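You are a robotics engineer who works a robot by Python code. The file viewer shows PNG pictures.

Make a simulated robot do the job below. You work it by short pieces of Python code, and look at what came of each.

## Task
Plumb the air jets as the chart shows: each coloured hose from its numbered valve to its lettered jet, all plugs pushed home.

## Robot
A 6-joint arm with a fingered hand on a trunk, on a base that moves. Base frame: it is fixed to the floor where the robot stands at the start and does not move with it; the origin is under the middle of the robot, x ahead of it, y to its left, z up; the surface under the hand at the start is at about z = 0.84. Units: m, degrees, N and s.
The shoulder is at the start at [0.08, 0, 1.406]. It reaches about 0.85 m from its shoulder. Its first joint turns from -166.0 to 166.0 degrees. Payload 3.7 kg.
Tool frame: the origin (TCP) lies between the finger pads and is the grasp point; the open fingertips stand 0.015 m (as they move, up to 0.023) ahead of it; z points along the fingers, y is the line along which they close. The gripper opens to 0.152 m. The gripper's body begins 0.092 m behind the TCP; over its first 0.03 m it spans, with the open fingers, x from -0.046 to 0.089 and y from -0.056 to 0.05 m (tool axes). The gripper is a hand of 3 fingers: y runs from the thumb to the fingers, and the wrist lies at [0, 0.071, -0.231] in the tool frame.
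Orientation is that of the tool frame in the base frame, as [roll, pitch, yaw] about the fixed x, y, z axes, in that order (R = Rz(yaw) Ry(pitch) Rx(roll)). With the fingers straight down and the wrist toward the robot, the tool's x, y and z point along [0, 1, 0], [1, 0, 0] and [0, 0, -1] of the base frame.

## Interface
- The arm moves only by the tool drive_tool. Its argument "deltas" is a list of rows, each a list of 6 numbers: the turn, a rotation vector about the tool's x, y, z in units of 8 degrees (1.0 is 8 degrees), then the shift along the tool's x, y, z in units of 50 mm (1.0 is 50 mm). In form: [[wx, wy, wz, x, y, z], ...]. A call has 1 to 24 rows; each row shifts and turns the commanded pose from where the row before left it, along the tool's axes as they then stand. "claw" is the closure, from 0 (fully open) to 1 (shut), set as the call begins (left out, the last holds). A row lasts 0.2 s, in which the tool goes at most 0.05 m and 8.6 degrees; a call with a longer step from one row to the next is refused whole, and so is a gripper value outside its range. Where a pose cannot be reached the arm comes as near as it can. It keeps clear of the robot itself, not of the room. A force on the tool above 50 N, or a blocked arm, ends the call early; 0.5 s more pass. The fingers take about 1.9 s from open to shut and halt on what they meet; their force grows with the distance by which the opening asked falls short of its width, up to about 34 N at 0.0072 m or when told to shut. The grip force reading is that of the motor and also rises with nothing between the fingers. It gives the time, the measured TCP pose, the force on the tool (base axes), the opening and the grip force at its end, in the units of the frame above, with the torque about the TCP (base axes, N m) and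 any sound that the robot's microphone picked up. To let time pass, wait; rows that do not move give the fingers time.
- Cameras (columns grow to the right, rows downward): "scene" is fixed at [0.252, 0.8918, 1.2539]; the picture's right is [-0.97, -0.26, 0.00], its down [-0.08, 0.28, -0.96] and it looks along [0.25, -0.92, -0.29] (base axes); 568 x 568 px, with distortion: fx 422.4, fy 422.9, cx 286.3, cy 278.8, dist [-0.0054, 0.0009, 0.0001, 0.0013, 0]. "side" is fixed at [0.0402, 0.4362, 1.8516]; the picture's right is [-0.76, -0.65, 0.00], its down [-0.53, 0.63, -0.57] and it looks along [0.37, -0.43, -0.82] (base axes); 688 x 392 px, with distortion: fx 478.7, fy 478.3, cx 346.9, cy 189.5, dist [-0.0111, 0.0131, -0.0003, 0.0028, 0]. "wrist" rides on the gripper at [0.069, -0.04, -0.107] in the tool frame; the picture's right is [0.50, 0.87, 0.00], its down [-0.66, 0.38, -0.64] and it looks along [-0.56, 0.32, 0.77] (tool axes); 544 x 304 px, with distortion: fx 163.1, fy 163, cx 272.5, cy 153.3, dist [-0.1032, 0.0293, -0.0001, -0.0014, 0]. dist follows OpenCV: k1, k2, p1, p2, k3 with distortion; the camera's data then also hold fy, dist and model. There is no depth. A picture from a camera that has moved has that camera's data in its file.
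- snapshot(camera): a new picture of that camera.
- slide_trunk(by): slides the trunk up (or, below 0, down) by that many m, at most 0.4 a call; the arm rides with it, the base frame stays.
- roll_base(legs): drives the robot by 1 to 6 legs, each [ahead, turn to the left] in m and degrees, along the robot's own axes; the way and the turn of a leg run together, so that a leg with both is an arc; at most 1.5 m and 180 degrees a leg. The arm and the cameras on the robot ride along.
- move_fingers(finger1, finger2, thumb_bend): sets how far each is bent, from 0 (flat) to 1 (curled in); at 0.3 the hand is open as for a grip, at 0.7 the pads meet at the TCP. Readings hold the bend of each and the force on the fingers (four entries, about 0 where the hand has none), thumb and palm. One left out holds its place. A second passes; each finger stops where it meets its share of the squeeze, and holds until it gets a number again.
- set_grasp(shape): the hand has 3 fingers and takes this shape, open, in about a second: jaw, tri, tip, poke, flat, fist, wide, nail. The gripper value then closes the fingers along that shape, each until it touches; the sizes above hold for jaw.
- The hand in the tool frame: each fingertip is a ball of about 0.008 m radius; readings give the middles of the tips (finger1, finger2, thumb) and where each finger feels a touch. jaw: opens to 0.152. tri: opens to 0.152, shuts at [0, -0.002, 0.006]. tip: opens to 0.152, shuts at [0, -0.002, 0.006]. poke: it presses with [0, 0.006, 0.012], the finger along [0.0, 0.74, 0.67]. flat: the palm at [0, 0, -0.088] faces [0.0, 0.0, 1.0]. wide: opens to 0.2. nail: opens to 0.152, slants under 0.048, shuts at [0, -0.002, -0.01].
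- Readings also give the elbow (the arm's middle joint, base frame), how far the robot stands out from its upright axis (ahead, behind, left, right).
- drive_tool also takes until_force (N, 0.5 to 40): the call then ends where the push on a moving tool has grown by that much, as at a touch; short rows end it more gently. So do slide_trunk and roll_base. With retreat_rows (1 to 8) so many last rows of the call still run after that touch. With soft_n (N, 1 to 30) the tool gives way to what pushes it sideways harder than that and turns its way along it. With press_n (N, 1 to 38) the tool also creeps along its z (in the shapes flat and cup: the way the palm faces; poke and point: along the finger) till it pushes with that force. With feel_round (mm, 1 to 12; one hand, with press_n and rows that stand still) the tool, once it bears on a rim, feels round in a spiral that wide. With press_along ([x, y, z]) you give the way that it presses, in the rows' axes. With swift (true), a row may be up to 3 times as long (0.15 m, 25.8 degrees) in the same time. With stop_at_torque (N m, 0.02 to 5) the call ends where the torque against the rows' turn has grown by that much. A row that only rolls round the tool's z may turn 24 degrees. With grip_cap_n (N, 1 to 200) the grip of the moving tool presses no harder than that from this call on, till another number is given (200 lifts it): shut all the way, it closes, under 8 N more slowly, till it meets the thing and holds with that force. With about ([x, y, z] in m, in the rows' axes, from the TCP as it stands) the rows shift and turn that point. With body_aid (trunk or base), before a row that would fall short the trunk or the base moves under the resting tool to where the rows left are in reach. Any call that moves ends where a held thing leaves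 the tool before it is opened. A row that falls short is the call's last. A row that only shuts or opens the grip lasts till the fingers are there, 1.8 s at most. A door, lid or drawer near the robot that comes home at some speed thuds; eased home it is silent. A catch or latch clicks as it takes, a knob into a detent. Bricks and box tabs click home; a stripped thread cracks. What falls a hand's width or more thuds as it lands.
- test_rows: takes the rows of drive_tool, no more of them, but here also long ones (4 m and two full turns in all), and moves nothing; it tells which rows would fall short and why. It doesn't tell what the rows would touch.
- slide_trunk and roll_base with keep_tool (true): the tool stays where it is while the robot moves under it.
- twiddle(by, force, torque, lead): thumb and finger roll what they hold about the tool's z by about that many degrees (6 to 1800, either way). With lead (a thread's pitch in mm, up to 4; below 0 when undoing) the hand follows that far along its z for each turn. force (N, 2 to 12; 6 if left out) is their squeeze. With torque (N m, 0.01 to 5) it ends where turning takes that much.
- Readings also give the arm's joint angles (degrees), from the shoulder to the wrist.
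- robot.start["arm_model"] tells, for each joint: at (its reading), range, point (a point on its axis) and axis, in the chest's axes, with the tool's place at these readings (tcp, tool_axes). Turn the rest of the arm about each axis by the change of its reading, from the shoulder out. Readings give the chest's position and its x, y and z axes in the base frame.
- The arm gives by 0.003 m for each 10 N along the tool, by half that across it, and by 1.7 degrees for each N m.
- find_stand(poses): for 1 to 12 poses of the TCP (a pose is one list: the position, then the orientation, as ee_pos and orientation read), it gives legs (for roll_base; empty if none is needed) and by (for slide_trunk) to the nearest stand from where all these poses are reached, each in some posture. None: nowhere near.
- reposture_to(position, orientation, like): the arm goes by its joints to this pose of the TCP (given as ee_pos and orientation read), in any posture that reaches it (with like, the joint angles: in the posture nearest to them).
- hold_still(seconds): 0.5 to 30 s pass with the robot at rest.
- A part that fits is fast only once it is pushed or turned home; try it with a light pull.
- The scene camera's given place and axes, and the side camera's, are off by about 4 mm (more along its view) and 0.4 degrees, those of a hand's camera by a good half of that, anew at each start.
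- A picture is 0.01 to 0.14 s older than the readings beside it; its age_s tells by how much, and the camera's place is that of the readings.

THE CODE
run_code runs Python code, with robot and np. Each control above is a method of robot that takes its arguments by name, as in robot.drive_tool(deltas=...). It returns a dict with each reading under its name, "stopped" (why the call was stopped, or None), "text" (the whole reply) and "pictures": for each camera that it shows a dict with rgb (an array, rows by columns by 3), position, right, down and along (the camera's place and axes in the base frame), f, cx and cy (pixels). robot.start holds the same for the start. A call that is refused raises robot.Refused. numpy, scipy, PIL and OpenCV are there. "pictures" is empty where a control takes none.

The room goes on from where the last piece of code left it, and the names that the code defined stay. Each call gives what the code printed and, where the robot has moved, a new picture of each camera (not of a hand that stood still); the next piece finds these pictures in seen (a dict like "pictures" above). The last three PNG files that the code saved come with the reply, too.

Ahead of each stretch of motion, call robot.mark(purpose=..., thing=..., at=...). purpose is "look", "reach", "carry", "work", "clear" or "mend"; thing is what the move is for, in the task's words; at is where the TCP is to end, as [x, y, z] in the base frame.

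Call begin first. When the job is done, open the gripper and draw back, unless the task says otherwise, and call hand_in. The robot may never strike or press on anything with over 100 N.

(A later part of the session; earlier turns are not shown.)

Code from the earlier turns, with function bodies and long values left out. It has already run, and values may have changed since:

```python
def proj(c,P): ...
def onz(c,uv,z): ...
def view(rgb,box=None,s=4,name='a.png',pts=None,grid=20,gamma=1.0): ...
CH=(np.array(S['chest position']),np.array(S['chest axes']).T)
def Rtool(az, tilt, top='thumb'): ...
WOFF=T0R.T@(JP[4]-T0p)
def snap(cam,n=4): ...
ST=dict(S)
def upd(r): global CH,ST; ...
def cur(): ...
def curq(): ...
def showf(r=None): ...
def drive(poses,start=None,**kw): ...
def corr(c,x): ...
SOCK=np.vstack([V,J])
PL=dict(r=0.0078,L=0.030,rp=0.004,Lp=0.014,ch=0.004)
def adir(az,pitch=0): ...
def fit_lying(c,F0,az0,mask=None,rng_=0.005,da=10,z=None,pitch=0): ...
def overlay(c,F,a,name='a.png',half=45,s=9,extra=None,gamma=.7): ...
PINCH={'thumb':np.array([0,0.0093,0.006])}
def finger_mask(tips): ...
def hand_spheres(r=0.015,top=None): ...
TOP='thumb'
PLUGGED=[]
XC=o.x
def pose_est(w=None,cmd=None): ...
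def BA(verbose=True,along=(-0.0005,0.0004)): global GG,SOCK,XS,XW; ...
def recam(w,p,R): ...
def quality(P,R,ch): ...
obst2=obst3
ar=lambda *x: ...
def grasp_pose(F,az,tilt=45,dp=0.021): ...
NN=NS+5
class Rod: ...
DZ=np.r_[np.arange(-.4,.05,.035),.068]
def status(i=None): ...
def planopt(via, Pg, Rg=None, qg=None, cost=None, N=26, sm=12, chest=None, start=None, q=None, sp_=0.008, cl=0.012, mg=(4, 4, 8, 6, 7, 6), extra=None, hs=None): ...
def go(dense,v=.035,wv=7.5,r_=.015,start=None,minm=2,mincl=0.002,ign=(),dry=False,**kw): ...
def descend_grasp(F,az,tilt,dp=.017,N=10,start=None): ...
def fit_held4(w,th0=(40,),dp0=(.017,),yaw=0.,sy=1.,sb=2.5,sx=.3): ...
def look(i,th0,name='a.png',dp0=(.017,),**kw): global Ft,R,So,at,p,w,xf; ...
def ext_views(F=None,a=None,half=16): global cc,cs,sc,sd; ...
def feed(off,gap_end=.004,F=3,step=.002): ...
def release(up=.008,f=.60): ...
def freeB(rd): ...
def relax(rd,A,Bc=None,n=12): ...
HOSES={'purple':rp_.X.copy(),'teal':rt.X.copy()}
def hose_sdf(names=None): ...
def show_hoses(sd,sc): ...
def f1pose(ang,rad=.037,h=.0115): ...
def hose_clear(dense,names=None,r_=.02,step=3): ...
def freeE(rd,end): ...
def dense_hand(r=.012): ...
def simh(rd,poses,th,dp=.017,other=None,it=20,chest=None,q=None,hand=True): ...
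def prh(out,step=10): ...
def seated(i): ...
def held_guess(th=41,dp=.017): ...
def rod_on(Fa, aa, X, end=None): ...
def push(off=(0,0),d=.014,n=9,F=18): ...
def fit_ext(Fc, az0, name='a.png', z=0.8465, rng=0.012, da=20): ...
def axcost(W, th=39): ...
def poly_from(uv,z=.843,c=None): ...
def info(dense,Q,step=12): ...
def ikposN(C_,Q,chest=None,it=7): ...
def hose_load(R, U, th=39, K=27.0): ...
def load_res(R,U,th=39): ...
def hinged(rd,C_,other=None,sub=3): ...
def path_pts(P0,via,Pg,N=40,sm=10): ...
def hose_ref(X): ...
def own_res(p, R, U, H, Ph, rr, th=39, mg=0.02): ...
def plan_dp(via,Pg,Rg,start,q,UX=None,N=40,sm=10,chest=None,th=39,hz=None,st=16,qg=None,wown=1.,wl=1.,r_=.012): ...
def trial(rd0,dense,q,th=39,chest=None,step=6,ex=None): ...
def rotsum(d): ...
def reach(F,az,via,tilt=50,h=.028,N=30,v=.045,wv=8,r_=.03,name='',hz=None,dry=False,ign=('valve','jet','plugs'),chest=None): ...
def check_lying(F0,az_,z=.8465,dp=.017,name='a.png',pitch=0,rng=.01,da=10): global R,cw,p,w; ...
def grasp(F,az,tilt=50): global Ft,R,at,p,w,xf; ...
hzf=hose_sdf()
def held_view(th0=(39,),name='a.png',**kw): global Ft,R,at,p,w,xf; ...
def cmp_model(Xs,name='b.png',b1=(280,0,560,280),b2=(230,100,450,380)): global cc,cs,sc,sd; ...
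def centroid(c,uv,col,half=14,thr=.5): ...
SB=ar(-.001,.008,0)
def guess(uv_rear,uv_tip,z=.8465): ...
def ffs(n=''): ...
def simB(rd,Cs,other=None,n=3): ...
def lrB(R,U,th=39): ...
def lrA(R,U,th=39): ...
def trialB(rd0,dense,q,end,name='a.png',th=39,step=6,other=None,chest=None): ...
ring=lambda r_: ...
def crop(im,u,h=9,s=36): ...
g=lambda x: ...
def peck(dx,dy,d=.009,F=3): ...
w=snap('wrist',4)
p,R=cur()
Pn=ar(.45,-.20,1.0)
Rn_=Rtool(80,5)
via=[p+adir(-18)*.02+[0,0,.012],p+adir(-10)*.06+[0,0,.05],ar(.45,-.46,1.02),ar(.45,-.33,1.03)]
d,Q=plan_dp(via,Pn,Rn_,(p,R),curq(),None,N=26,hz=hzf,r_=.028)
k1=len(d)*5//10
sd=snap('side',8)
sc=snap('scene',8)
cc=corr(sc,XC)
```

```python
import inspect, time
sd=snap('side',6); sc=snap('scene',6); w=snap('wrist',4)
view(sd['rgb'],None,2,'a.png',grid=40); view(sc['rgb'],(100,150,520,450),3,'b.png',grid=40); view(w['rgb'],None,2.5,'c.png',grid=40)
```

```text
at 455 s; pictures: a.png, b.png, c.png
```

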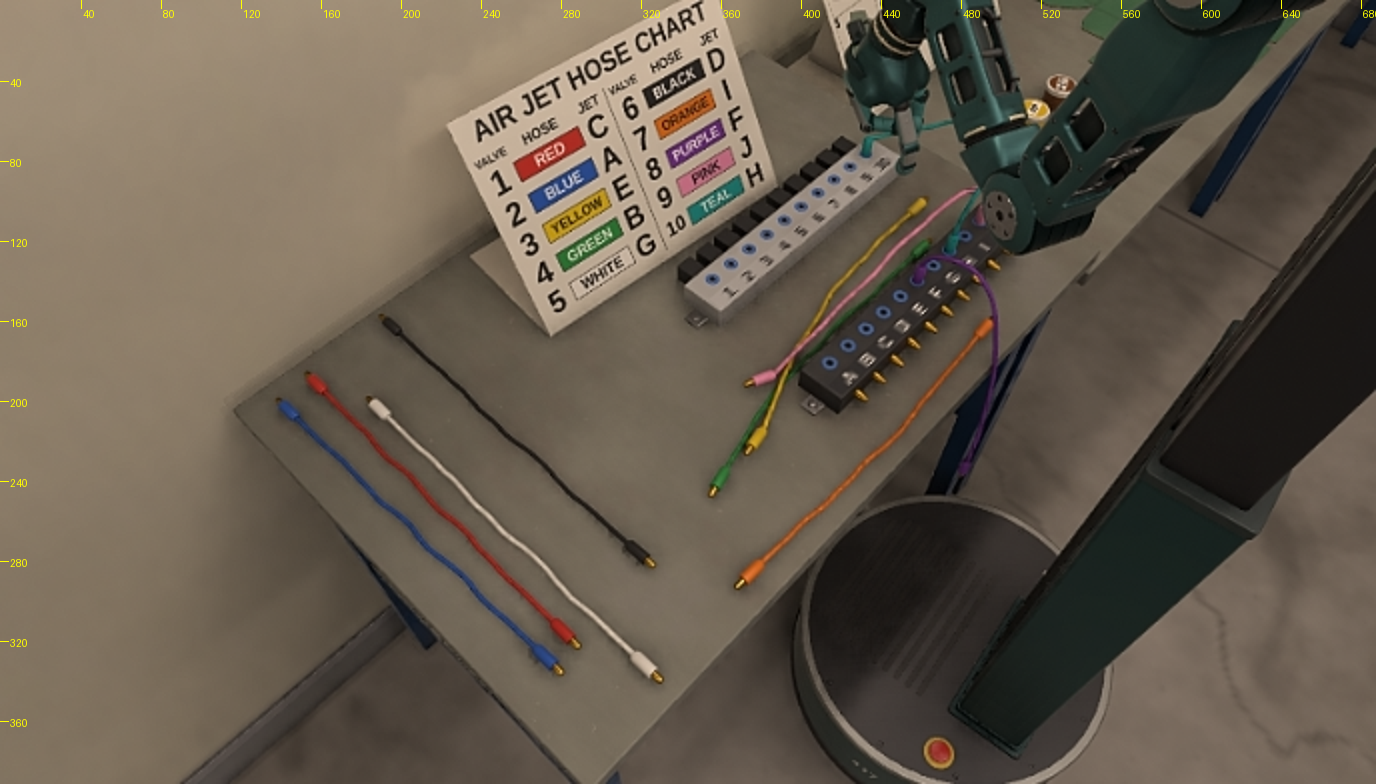

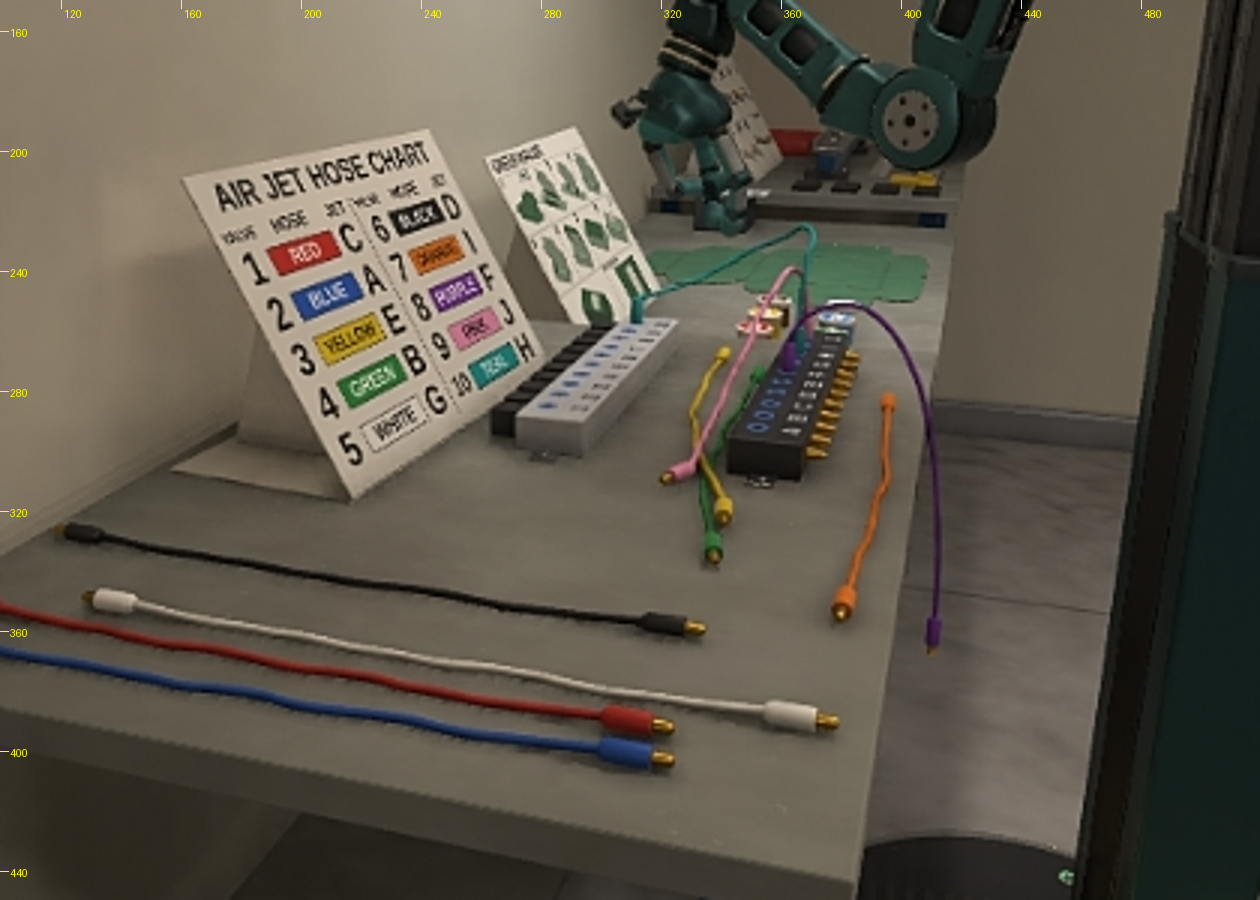

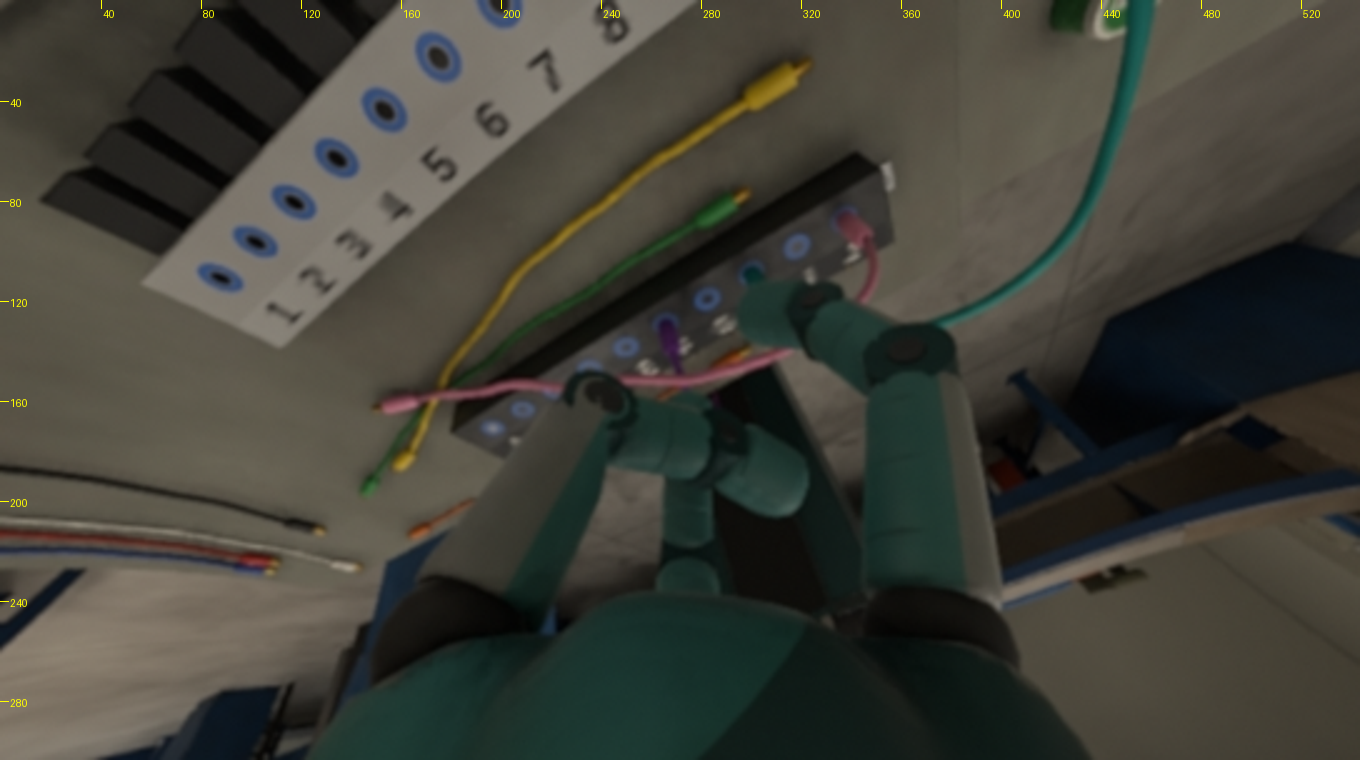

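```python
print(PL,PINCH,TOP,WOFF,lrA,lrB,DZ)
cs=corr(sd,XS); cc=corr(sc,XC)
view(sd['rgb'],(340,140,440,255),9,'a.png',grid=10,gamma=.7); view(sc['rgb'],(300,270,380,345),12,'b.png',grid=10,gamma=.7); view(w['rgb'],(130,130,230,205),10,'c.png',grid=10,gamma=.7)
```

```text
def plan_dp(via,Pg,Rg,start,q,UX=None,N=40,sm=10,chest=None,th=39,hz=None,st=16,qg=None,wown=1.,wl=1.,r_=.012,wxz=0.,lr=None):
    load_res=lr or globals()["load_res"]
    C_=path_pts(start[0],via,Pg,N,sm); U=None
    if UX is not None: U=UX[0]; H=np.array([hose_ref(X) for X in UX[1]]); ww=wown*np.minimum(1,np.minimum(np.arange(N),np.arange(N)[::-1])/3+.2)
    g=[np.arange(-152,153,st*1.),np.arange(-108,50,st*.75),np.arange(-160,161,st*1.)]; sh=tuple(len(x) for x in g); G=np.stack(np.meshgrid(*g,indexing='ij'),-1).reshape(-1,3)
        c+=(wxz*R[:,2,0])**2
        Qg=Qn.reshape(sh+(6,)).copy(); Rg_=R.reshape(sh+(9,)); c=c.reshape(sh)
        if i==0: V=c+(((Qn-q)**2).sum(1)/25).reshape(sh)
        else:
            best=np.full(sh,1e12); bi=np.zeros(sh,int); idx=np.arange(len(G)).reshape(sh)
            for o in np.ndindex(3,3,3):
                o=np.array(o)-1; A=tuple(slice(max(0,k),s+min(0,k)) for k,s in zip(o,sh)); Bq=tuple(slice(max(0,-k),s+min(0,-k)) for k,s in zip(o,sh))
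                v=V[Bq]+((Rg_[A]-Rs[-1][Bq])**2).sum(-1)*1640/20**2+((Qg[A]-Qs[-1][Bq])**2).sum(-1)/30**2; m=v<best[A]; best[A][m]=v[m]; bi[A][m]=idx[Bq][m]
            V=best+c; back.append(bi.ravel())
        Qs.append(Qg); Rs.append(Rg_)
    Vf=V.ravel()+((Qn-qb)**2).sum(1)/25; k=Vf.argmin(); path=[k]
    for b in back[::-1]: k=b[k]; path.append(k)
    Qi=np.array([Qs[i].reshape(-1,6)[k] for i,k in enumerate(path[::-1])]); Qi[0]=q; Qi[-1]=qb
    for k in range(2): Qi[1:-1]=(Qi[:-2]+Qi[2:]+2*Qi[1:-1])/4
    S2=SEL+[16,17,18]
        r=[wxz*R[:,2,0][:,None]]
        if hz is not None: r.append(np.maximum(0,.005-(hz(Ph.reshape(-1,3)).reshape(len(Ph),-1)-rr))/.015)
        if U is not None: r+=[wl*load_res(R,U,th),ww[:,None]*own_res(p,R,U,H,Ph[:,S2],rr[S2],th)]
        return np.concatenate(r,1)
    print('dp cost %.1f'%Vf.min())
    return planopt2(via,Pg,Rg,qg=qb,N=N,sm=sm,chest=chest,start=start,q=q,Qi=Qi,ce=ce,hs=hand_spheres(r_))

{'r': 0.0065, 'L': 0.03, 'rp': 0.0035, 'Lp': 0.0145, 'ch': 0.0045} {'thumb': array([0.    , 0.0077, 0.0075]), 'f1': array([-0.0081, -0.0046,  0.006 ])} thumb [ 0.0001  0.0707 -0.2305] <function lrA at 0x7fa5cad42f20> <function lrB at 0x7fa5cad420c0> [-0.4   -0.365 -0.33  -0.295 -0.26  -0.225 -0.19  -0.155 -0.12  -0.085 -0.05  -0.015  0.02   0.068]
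at 455 s; pictures: a.png, b.png, c.png
```

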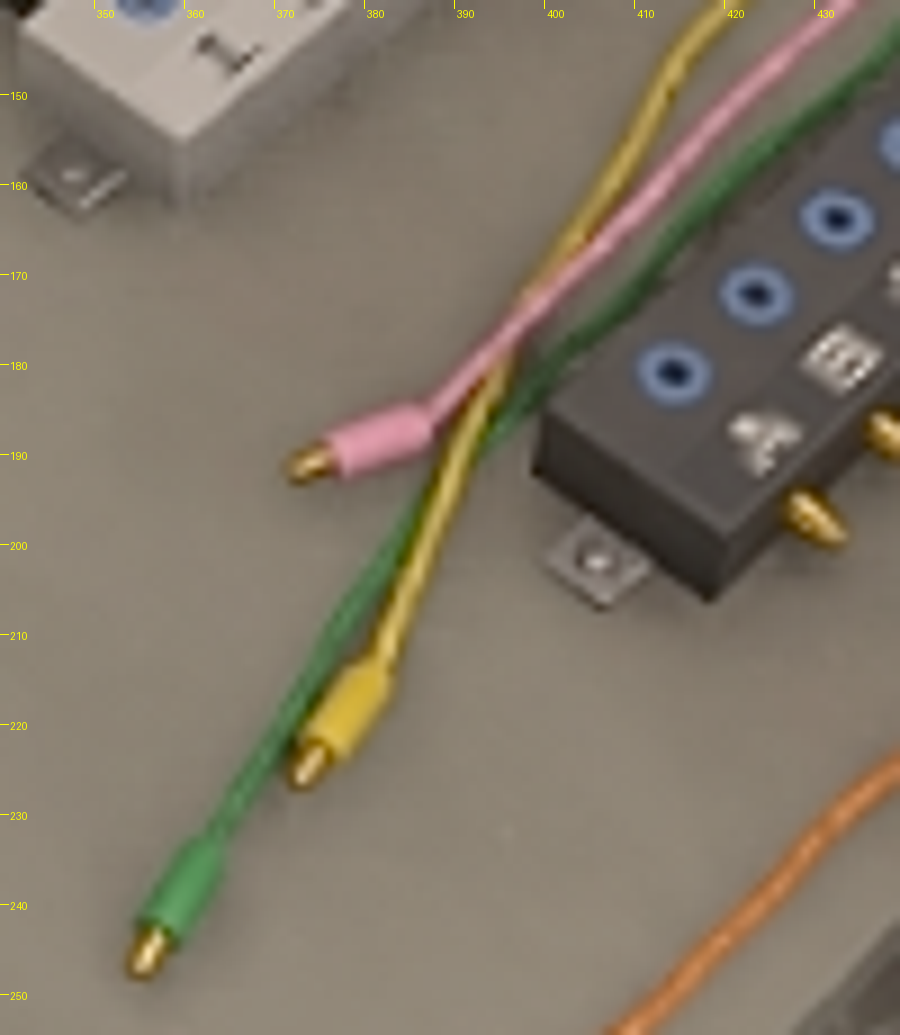

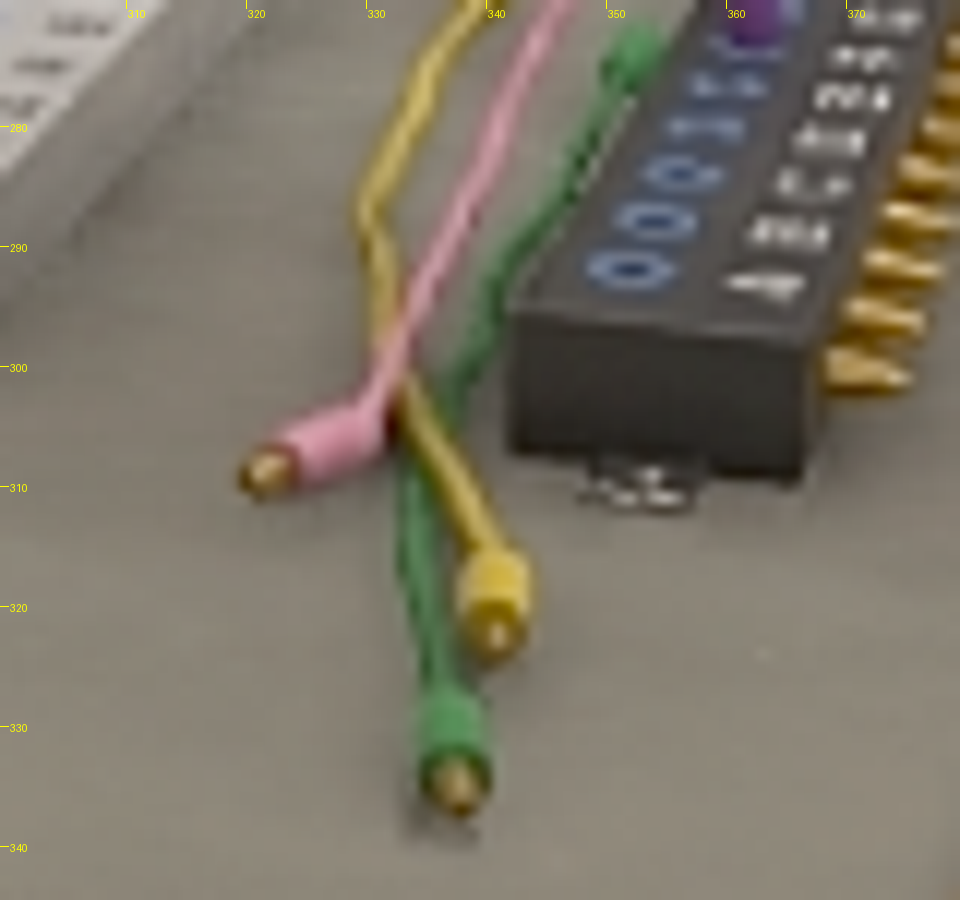

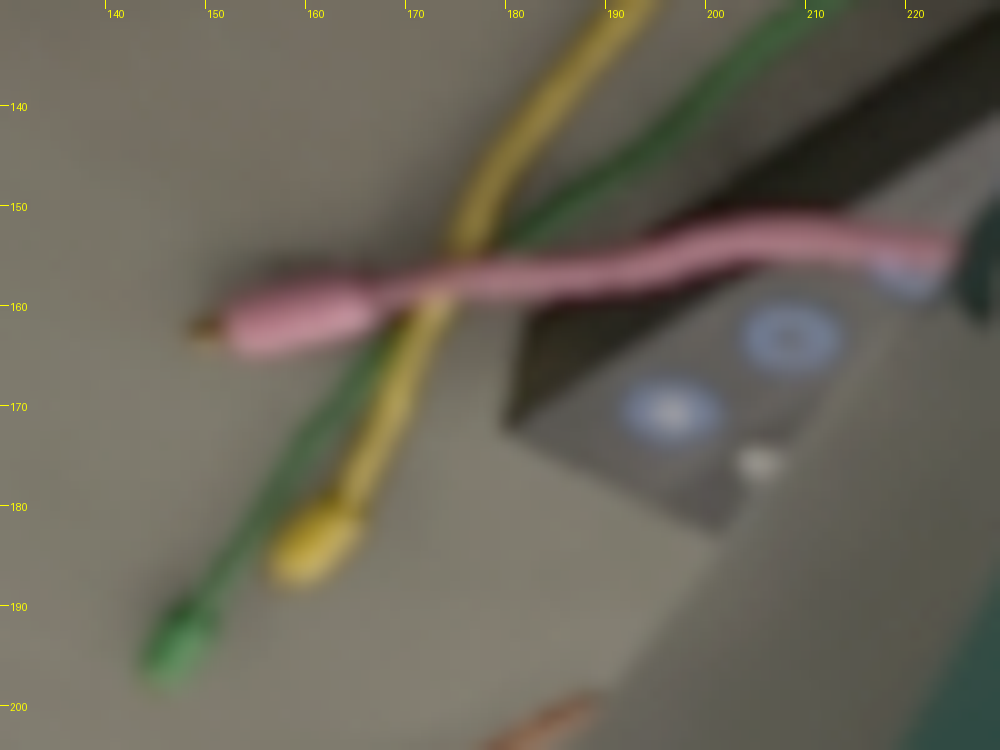

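```python
p,R=pose_est(w); cw=corr(recam(w,p,R),XW)
F0,a0=guess((387,187),(372,191.5)); F0=F0+np.r_[SB[:2],0]; print(F0,a0)
Fp,azp,s_=fit_lying(cw,F0,a0,finger_mask(ST['fingertips']),.012,15,z=.8465); print(Fp,azp,s_)
Fs,azs=fit_ext(F0,a0)
def poly(c,uvs,z,b=0): return np.array([onz(c,uv,z)+b for uv in uvs])
sb=np.r_[SB[:2],0]
YEL=poly(cs,[(373,226),(382,214),(386,202),(391,188),(396,177),(404,166),(409,158),(414,147),(421,139),(432,127),(443,114),(455,105),(463,99)],.844,sb)
GRN=poly(cs,[(355,247),(364,233),(374,217),(384,200),(394,188),(402,178),(410,171),(418,160),(430,151),(440,142),(456,128),(465,120)],.8435,sb)
print(np.round(YEL[:,:2],3).tolist()); print(np.round(GRN[:,:2],3).tolist())
yw=poly(cw,[(164,180),(168,170),(173,159),(177,148),(186,137)],.845); gw=poly(cw,[(150,189),(160,173),(168,164),(182,153),(196,143)],.8435); print(np.round(yw[:,:2],3).tolist(),np.round(gw[:,:2],3).tolist())
overlay(cw,Fp,adir(azp),'b.png',half=30,s=12)
for t in (15,25,35,50):
    Pg,Rg=grasp_pose(Fp,azp,t,.012); hp,hr=hand_spheres(.015); P=hp@Rg.T+Pg
    print(t,np.round(P[[0,1,2,4,5,6]],3).tolist(),{k:round(float((v-hr).min()),3) for k,v in obst2(P).items() if (v-hr).min()<.03},np.round(quality(Pg,Rg,CH)[0]))
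```

```text
[ 0.4278 -0.1372  0.8465] 60.250071501992636
[ 0.4284 -0.143   0.8465] 57.627755820908405 0.5759314497165154
[ 0.4289 -0.144   0.8465] 65.9 0.74
[[0.371, -0.05], [0.375, -0.091], [0.389, -0.125], [0.406, -0.167], [0.417, -0.202], [0.422, -0.244], [0.428, -0.274], [0.44, -0.314], [0.442, -0.349], [0.445, -0.405], [0.449, -0.466], [0.443, -0.518], [0.438, -0.553]]
[[0.368, 0.021], [0.375, -0.021], [0.385, -0.072], [0.397, -0.127], [0.4, -0.172], [0.403, -0.21], [0.401, -0.242], [0.406, -0.285], [0.4, -0.331], [0.397, -0.374], [0.392, -0.445], [0.389, -0.487]]
[[0.376, -0.093], [0.392, -0.135], [0.406, -0.177], [0.42, -0.212], [0.426, -0.25]] [[0.379, -0.03], [0.397, -0.111], [0.403, -0.153], [0.403, -0.205], [0.401, -0.249]]
15 [[0.433, -0.16, 0.847], [0.438, -0.175, 0.855], [0.444, -0.2, 0.883], [0.411, -0.146, 0.847], [0.395, -0.147, 0.855], [0.371, -0.153, 0.883]] {'table': -0.002, 'jet': 0.015} 20.0
25 [[0.433, -0.16, 0.847], [0.438, -0.176, 0.853], [0.441, -0.205, 0.878], [0.411, -0.146, 0.847], [0.395, -0.149, 0.853], [0.367, -0.158, 0.878]] {'table': -0.002, 'jet': 0.01} 14.0
35 [[0.433, -0.16, 0.847], [0.437, -0.177, 0.851], [0.438, -0.209, 0.871], [0.411, -0.146, 0.847], [0.394, -0.149, 0.851], [0.365, -0.162, 0.871]] {'table': -0.002, 'jet': 0.007} 14.0
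50 [[0.433, -0.16, 0.847], [0.437, -0.177, 0.848], [0.435, -0.213, 0.861], [0.411, -0.146, 0.847], [0.394, -0.15, 0.848], [0.362, -0.167, 0.861]] {'table': -0.002, 'jet': 0.003, 'plugs': 0.026} 13.0
at 455 s; pictures: a.png, b.png
```

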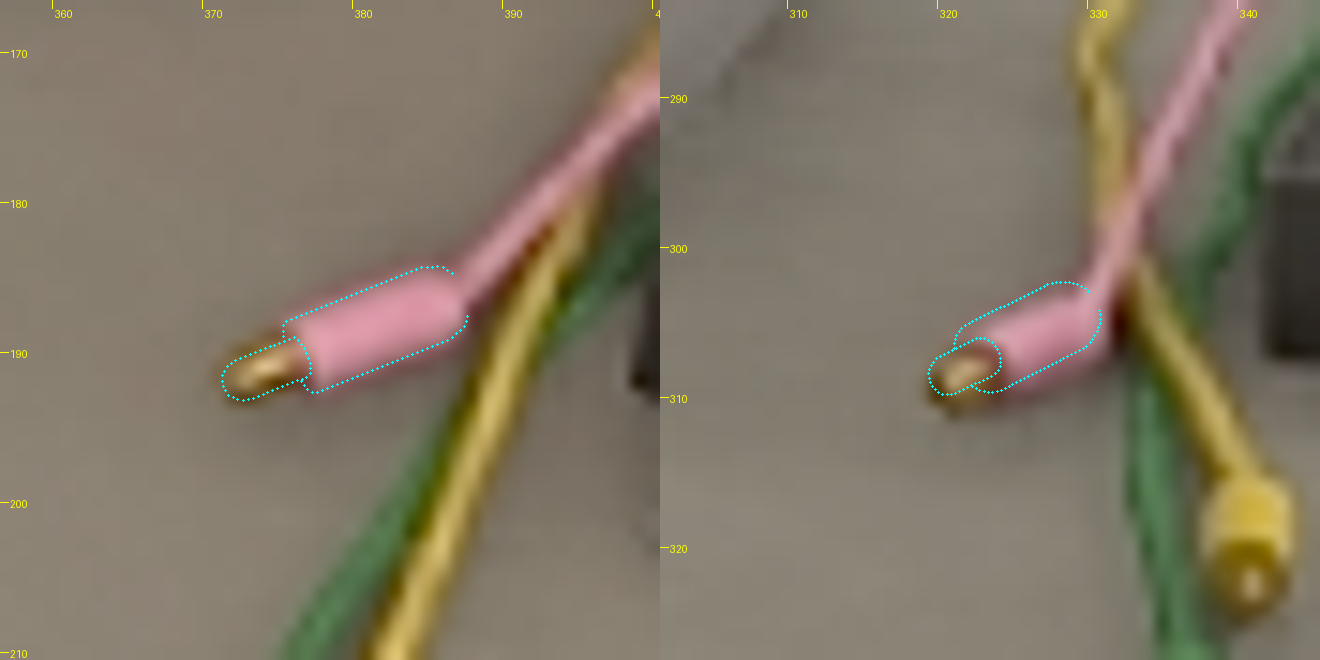

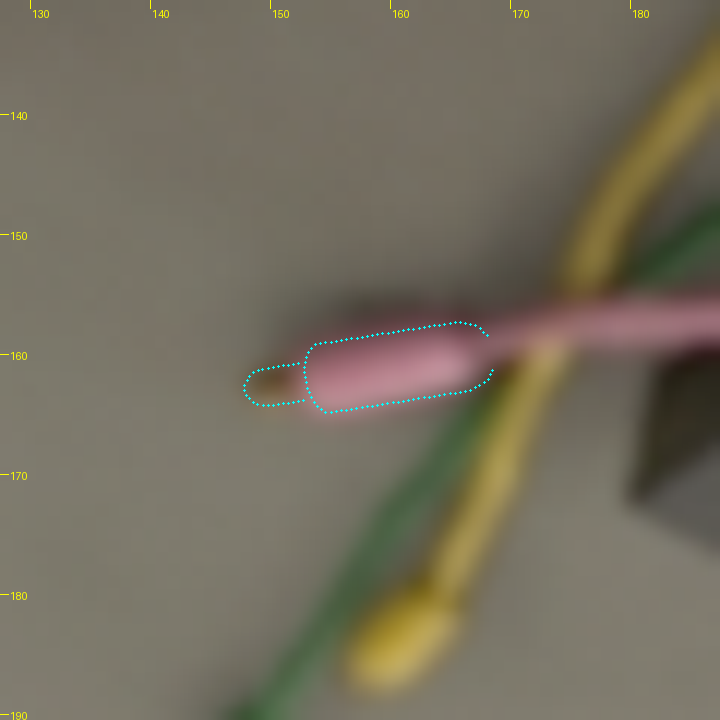

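```python
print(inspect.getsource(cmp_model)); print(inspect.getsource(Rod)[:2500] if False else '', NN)
Fp=np.array([.4287,-.1435,.8465]); azp=62
J=SOCK[19]; rear=Fp-adir(azp)*.029
X0=np.array([[.412,-.22,.857],[.40,-.30,.885],[.38,-.40,.93],[.36,-.48,.96],[.348,-.53,.95],J+[0,0,.03],J-[0,0,.015]])
rp=rod_on(Fp,adir(azp),X0,0); relax(rp,(Fp,adir(azp)),seated(19),30)
print(np.round(rp.X[::2],3).tolist(), np.linalg.norm(np.diff(rp.X,axis=0),axis=1).sum())
view(sd['rgb'],(360,70,520,200),7,'a.png',pts=proj(cs,rp.X),grid=20,gamma=.7); view(sc['rgb'],(300,220,400,320),9,'b.png',pts=proj(cc,rp.X),grid=20,gamma=.7)
def dens(X,n=8): return np.vstack([np.linspace(a,b,n,endpoint=False) for a,b in zip(X[:-1],X[1:])]+[X[-1:]])
from scipy.spatial import cKDTree
Y2=YEL.copy(); Y2[2:5,2]=[.847,.849,.846]; trl=cKDTree(np.vstack([dens(Y2),dens(GRN)]))
def gclear(F,az,tilt=50,r=.0225,dp=.017):
    Pg,Rg=grasp_pose(F,az,tilt,dp); hp,hr=hand_spheres(r); P=hp@Rg.T+Pg+[0,0,.0015]
    L=np.vstack([np.linspace(P[k],P[k+1],5) for k in (0,1,2,4,5,6)]); lr_=np.concatenate([np.linspace(hr[k],hr[k+1],5) for k in (0,1,2,4,5,6)])
    o=obst2(L); return {'valve':(o['valve']-lr_).min(),'jet':(o['jet']-lr_).min(),'hoses':(trl.query(L)[0]-.003-lr_).min()}
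res=[]
for az in range(45,90,5):
    b=None
    for x in np.arange(.45,.50,.003):
        for dist in (.385,.395):
            yr=J[1]+np.sqrt(dist**2-(x-J[0])**2); F=np.array([x,yr,.8465])+adir(az)*.029; c=gclear(F,az); m=min(c.values())
            res.append((az,dist,m,F,c))
    for dist in (.385,.395):
        b=max([r for r in res if r[0]==az and r[1]==dist],key=lambda r:r[2]); print(az,dist,np.round(b[3],3),{k:round(v,4) for k,v in b[4].items()})
```

```text
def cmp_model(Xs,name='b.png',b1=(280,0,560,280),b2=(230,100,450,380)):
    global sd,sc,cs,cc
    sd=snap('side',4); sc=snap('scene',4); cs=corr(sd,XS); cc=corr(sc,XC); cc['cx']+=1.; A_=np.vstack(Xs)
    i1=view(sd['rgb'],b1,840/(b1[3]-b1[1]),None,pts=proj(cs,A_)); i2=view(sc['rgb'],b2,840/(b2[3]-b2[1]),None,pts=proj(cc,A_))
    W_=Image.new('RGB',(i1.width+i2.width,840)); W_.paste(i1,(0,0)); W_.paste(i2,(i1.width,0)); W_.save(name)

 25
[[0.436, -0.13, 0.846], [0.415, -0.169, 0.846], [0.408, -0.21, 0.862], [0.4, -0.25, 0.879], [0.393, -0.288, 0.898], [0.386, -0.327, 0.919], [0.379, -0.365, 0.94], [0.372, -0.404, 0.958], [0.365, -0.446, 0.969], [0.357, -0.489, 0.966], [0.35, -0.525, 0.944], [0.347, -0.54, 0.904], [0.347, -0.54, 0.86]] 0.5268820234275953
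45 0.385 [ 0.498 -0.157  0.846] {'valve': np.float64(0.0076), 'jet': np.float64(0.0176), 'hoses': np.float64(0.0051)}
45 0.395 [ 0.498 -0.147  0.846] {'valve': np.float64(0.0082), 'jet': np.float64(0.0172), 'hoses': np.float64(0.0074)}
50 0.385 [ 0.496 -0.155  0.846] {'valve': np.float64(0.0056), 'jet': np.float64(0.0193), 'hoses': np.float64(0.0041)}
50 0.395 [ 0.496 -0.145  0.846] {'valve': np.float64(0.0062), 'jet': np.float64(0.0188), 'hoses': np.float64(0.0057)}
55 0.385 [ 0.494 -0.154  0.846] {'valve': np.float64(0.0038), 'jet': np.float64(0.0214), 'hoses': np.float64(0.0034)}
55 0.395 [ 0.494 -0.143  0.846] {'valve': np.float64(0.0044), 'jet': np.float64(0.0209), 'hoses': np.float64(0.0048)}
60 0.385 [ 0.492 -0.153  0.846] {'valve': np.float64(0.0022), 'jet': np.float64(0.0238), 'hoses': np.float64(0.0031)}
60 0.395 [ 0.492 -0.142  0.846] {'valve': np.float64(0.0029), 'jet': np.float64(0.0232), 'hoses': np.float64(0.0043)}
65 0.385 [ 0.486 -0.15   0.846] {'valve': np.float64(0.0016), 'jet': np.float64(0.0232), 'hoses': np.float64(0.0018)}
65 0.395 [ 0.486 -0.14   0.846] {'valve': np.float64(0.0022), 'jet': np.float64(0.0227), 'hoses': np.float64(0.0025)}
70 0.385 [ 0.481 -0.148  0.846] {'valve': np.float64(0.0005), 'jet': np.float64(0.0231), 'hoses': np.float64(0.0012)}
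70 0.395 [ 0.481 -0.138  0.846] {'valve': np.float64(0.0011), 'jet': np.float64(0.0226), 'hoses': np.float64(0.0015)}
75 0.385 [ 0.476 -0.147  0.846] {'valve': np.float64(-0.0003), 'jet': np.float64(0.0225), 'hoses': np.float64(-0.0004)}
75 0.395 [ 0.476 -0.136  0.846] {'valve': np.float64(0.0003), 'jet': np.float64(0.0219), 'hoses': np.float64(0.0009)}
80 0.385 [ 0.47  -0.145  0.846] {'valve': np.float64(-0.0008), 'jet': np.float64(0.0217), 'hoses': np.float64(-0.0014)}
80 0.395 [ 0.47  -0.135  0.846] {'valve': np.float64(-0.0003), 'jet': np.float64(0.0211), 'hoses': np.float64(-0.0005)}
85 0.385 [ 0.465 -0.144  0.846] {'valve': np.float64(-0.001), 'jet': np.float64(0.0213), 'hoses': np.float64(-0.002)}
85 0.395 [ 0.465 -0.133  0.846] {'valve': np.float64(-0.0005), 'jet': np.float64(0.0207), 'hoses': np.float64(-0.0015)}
at 455 s; pictures: a.png, b.png
```

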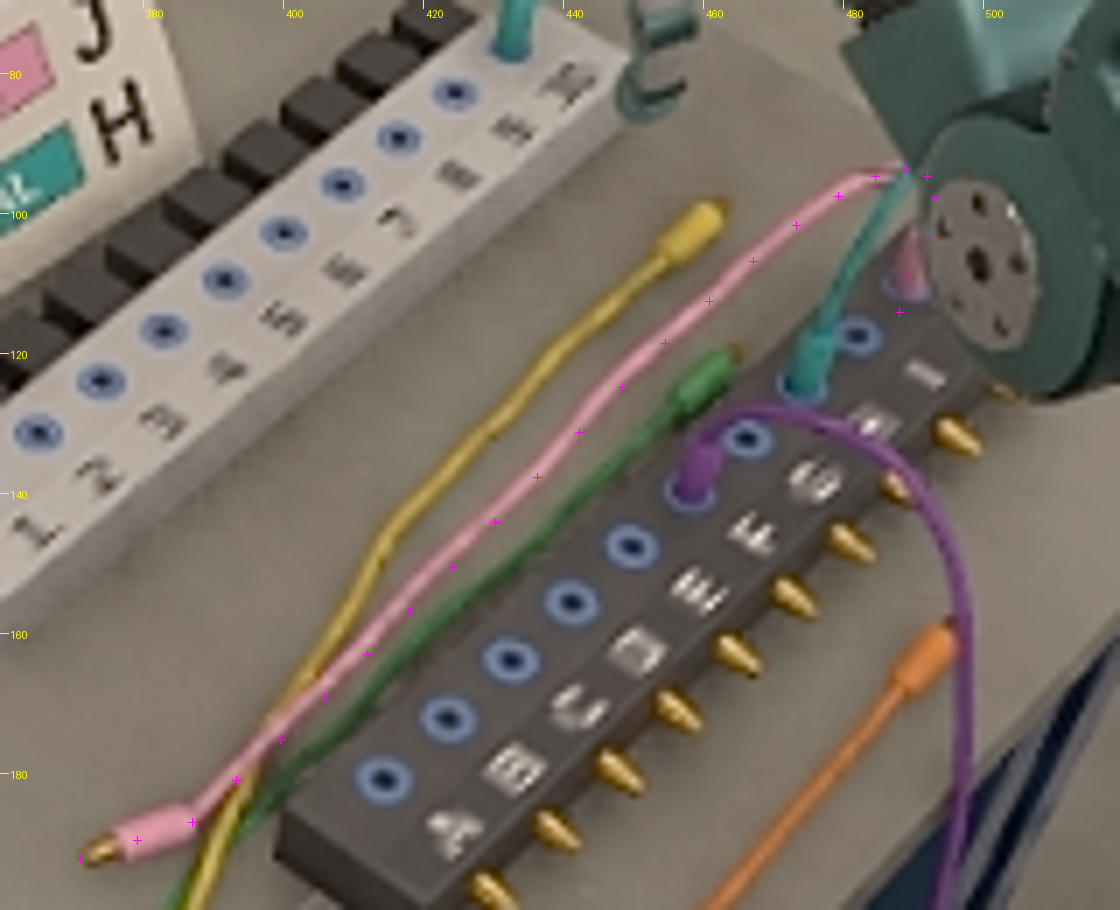

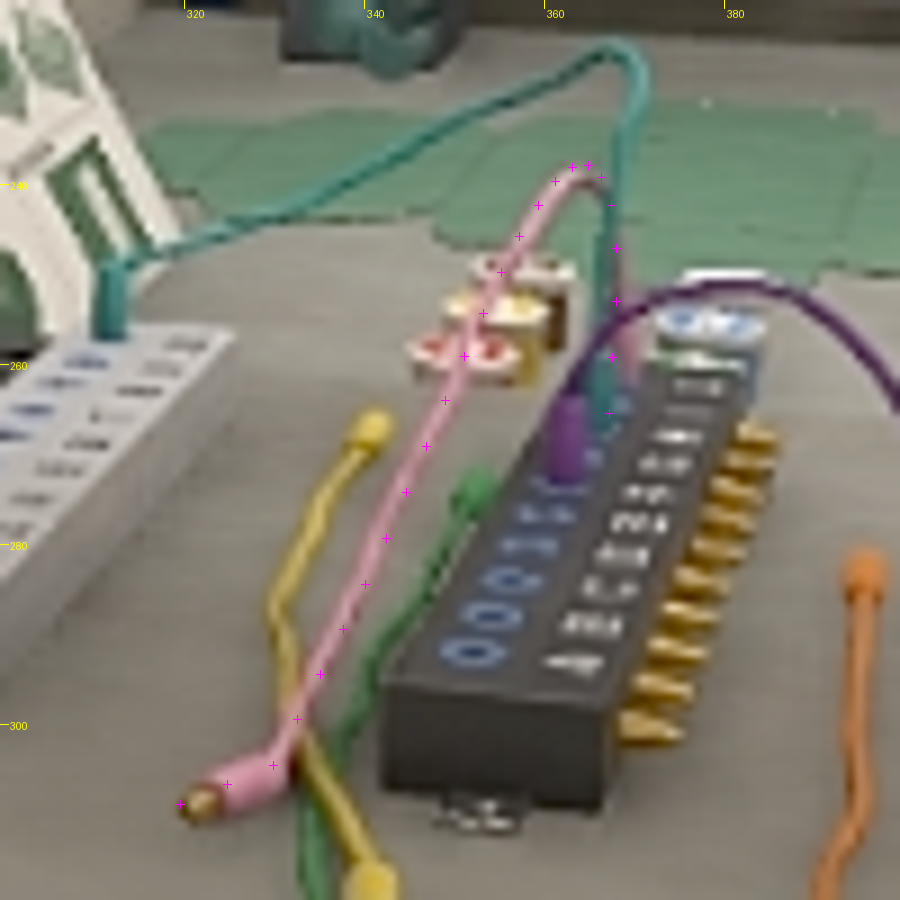

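```python
HOSES['pink']=rp.X.copy(); print(ST['fingertips'],ST['bend'])
nL=np.cross([0,0,1],adir(azp))
for t in (10,0,-10,-20,-30):
    Pg,Rg=grasp_pose(Fp-nL*.002,azp,t,.009); m,q_,d_=quality(Pg,Rg,CH)
    print(t,{k:round(v,4) for k,v in gclear(Fp-nL*.002,azp,t,r=.021,dp=.009).items()},round(m),np.round(q_))
Fn=np.array([.496,-.150,.8465]); azn=50
for t in (-20,0,20,35,50):
    Pg,Rg=grasp_pose(Fn,azn,t,.017); m,q_,d_=quality(Pg,Rg,CH); print('new',t,round(m),np.round(q_))
print(np.round(cur()[1],2),curq())
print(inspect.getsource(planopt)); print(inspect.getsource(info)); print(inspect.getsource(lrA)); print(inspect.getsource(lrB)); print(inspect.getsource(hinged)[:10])
```

```text
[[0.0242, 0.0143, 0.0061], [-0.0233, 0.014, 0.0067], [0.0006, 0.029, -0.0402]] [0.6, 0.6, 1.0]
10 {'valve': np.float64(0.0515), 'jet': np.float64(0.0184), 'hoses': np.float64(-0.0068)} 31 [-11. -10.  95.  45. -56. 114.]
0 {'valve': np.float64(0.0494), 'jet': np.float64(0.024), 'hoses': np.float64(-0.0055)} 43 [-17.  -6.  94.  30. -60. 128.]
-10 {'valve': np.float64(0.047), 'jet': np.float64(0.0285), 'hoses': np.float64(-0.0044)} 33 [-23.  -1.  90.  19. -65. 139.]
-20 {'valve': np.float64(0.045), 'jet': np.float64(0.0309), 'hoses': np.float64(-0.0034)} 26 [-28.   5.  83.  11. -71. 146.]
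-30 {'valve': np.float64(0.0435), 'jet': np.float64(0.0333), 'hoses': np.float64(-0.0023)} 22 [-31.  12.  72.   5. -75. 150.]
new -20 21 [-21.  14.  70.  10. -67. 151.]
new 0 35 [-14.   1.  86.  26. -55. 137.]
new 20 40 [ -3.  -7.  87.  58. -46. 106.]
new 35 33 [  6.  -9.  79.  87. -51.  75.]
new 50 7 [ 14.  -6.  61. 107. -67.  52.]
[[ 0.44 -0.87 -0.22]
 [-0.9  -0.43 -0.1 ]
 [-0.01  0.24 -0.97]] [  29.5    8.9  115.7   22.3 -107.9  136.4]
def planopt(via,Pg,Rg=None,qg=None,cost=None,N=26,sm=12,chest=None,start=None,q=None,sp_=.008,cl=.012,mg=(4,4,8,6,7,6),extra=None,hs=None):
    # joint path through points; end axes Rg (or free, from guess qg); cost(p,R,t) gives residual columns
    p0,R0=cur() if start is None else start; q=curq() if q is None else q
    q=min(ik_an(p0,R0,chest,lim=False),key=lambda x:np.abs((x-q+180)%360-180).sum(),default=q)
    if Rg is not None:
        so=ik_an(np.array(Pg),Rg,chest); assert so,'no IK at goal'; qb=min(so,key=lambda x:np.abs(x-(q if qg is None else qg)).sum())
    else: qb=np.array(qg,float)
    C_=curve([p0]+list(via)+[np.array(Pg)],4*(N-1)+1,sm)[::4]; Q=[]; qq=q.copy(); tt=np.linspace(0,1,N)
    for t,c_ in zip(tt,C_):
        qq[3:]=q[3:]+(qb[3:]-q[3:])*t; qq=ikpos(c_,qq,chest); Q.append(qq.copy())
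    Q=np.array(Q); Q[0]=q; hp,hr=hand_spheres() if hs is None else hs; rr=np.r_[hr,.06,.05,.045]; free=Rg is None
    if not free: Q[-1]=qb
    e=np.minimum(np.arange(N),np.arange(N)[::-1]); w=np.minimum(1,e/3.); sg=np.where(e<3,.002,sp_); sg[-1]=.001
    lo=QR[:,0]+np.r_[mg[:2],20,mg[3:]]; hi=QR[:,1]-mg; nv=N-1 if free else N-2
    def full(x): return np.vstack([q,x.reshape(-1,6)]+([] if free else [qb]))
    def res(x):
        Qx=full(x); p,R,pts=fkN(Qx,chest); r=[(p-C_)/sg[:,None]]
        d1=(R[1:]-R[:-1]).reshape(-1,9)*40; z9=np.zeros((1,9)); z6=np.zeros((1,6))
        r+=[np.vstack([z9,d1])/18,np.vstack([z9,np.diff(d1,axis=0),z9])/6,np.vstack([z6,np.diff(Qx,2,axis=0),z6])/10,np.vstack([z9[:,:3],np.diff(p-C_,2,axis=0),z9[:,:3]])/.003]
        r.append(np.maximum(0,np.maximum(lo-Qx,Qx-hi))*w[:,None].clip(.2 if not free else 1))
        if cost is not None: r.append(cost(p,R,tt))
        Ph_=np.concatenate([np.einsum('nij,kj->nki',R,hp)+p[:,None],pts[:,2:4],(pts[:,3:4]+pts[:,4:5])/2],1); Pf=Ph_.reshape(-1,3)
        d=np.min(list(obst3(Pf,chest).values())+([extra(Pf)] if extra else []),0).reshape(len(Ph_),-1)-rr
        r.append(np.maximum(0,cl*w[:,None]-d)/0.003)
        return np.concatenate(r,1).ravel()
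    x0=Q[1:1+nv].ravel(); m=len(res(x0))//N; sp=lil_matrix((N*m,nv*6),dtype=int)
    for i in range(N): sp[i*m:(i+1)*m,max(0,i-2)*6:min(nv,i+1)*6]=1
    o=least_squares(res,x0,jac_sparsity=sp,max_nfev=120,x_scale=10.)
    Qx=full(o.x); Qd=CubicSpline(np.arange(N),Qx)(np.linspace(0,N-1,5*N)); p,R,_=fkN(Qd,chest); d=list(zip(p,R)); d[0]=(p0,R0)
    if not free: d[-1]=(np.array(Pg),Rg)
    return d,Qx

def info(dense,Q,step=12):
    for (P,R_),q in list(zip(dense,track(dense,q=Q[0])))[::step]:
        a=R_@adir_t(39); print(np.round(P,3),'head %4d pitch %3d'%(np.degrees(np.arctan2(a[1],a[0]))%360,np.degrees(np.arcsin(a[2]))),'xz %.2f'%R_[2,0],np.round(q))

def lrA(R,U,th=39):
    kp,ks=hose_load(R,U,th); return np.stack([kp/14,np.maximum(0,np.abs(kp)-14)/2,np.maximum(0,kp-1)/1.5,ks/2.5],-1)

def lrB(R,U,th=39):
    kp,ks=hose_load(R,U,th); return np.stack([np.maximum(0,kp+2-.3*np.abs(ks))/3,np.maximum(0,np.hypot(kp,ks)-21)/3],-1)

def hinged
at 455 s; pictures: none, as the robot has not moved
```

```python
hzf=hose_sdf()
tl=-5; Pg,Rg=grasp_pose(Fp,azp,tl,.009)
p,R=cur(); m,qg,_=quality(Pg,Rg,CH)
d,Q=planopt([ar(.45,-.26,1.0),ar(.43,-.16,.94)],Pg+[0,0,.03],Rg,qg=qg,extra=hzf,hs=hand_spheres(.02))
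print(rotsum(d),min(hose_clear(d)))
robot.mark(purpose='reach',thing='free pink plug',at=[float(v) for v in Pg])
r=upd(robot.move_fingers(finger1=.645,finger2=.645)); showf()
r=go(d,.04,7,r_=.02)
Fp,azp=check_lying(Fp,azp,dp=.009)
```

```text
36.85904165928872 (0.024, 0)
bend [0.64, 0.64, 0.99] forces [0.0, 0.0, 0.0, 0.0, 0.1, 0.0] tips [[0.0175, 0.0097, 0.006], [-0.0169, 0.0102, 0.0061], [0.0006, 0.029, -0.0402]] {}
rows 10 margin 7.5 step 7.9 q3min 99 {'table': (0.0282, 9, 4), 'jet': (0.0303, 9, 5)} qend [-21.  -4. 100.  23. -68. 137.]
t 458.4 stop None pos [0.43, -0.1413, 0.8847] rpy [175.0, -0.1, -28.0] F [-0.8, 0.9, -0.8] w 0.0373 ff 0.0 q [-21.2, -4.0, 0.0, 99.4, 22.8, -68.3, 137.7] chest [0.0738, -0.2967, 1.4733]
plug [ 0.4288 -0.1392  0.8465] az 64.3 score 0.53 | hand az 62.0; tips behind front 11.9, side -2.1, above axis 33.3 mm
at 458 s; pictures: scene, wrist, side, a.png
```

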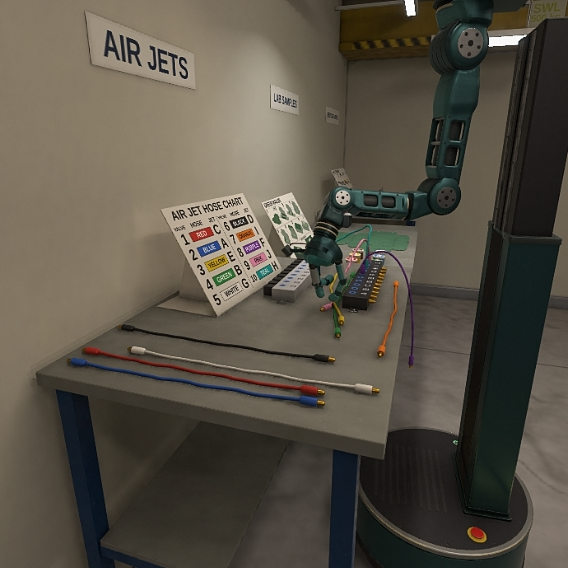

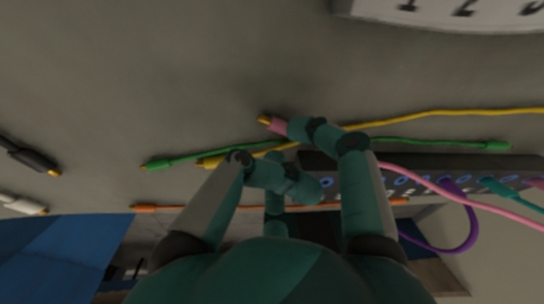

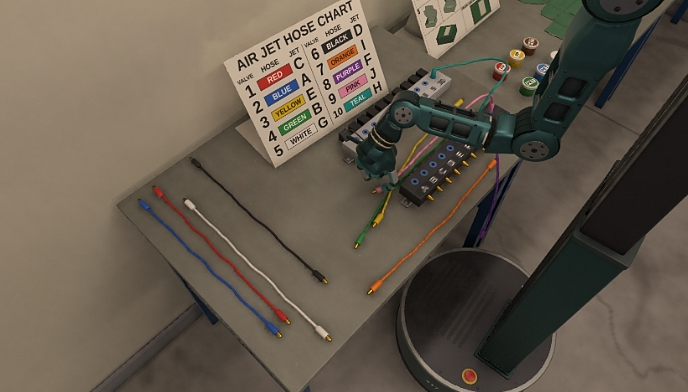

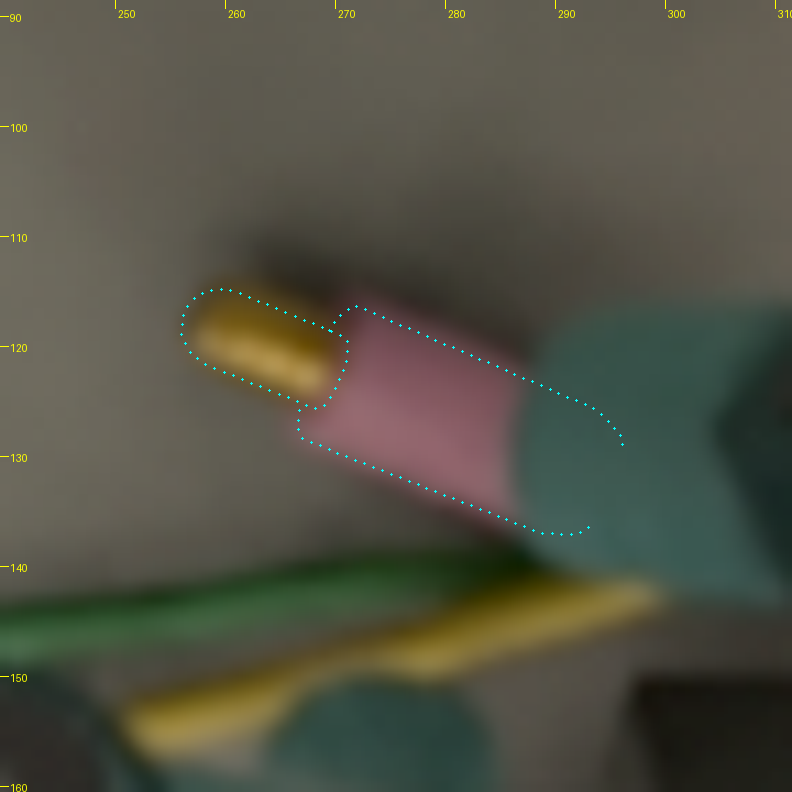

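```python
r=descend_grasp(Fp,63,tl,dp=.009,N=6,start=(p,R))
Fp2,azp2=check_lying(Fp,azp,rng=.004)
```

```text
rows 4 margin 34.8 step 2.2 q3min 93 {'table': (0.002, 3, 0), 'valve': (0.0515, 3, 2), 'jet': (0.0337, 1, 5)} qend [-21.  -4.  93.  24. -63. 134.]
t 460.0 stop None pos [0.4295, -0.1401, 0.8575] rpy [175.1, -0.1, -27.3] F [-0.7, 0.2, 0.3] w 0.0373 ff 0.0 q [-21.5, -3.7, 0.0, 93.0, 24.1, -62.8, 134.7] chest [0.0738, -0.2967, 1.4733]
t 461.3 stop None pos [0.4292, -0.1387, 0.8555] rpy [175.1, 0.1, -27.2] F [-1.0, -1.3, 5.9] w 0.0376 ff 1.5 q [-21.4, -3.4, 0.0, 92.2, 24.3, -62.6, 134.4] chest [0.0725, -0.2975, 1.4737]
bend [0.64, 0.64, 1.0] forces [3.6, 0.0, 0.0, 0.1, 0.0, 0.1] tips [[0.0175, 0.0097, 0.006], [-0.0182, 0.0102, 0.0064], [0.0006, 0.029, -0.0402]] {'touch': [[0.018, 0.0052, 0.0169], None, None]}
plug [ 0.4287 -0.1391  0.8465] az 66.4 score 0.54 | hand az 62.8; tips behind front 10.8, side 0.8, above axis 3.7 mm
at 461 s; pictures: scene, wrist, side, a.png
```

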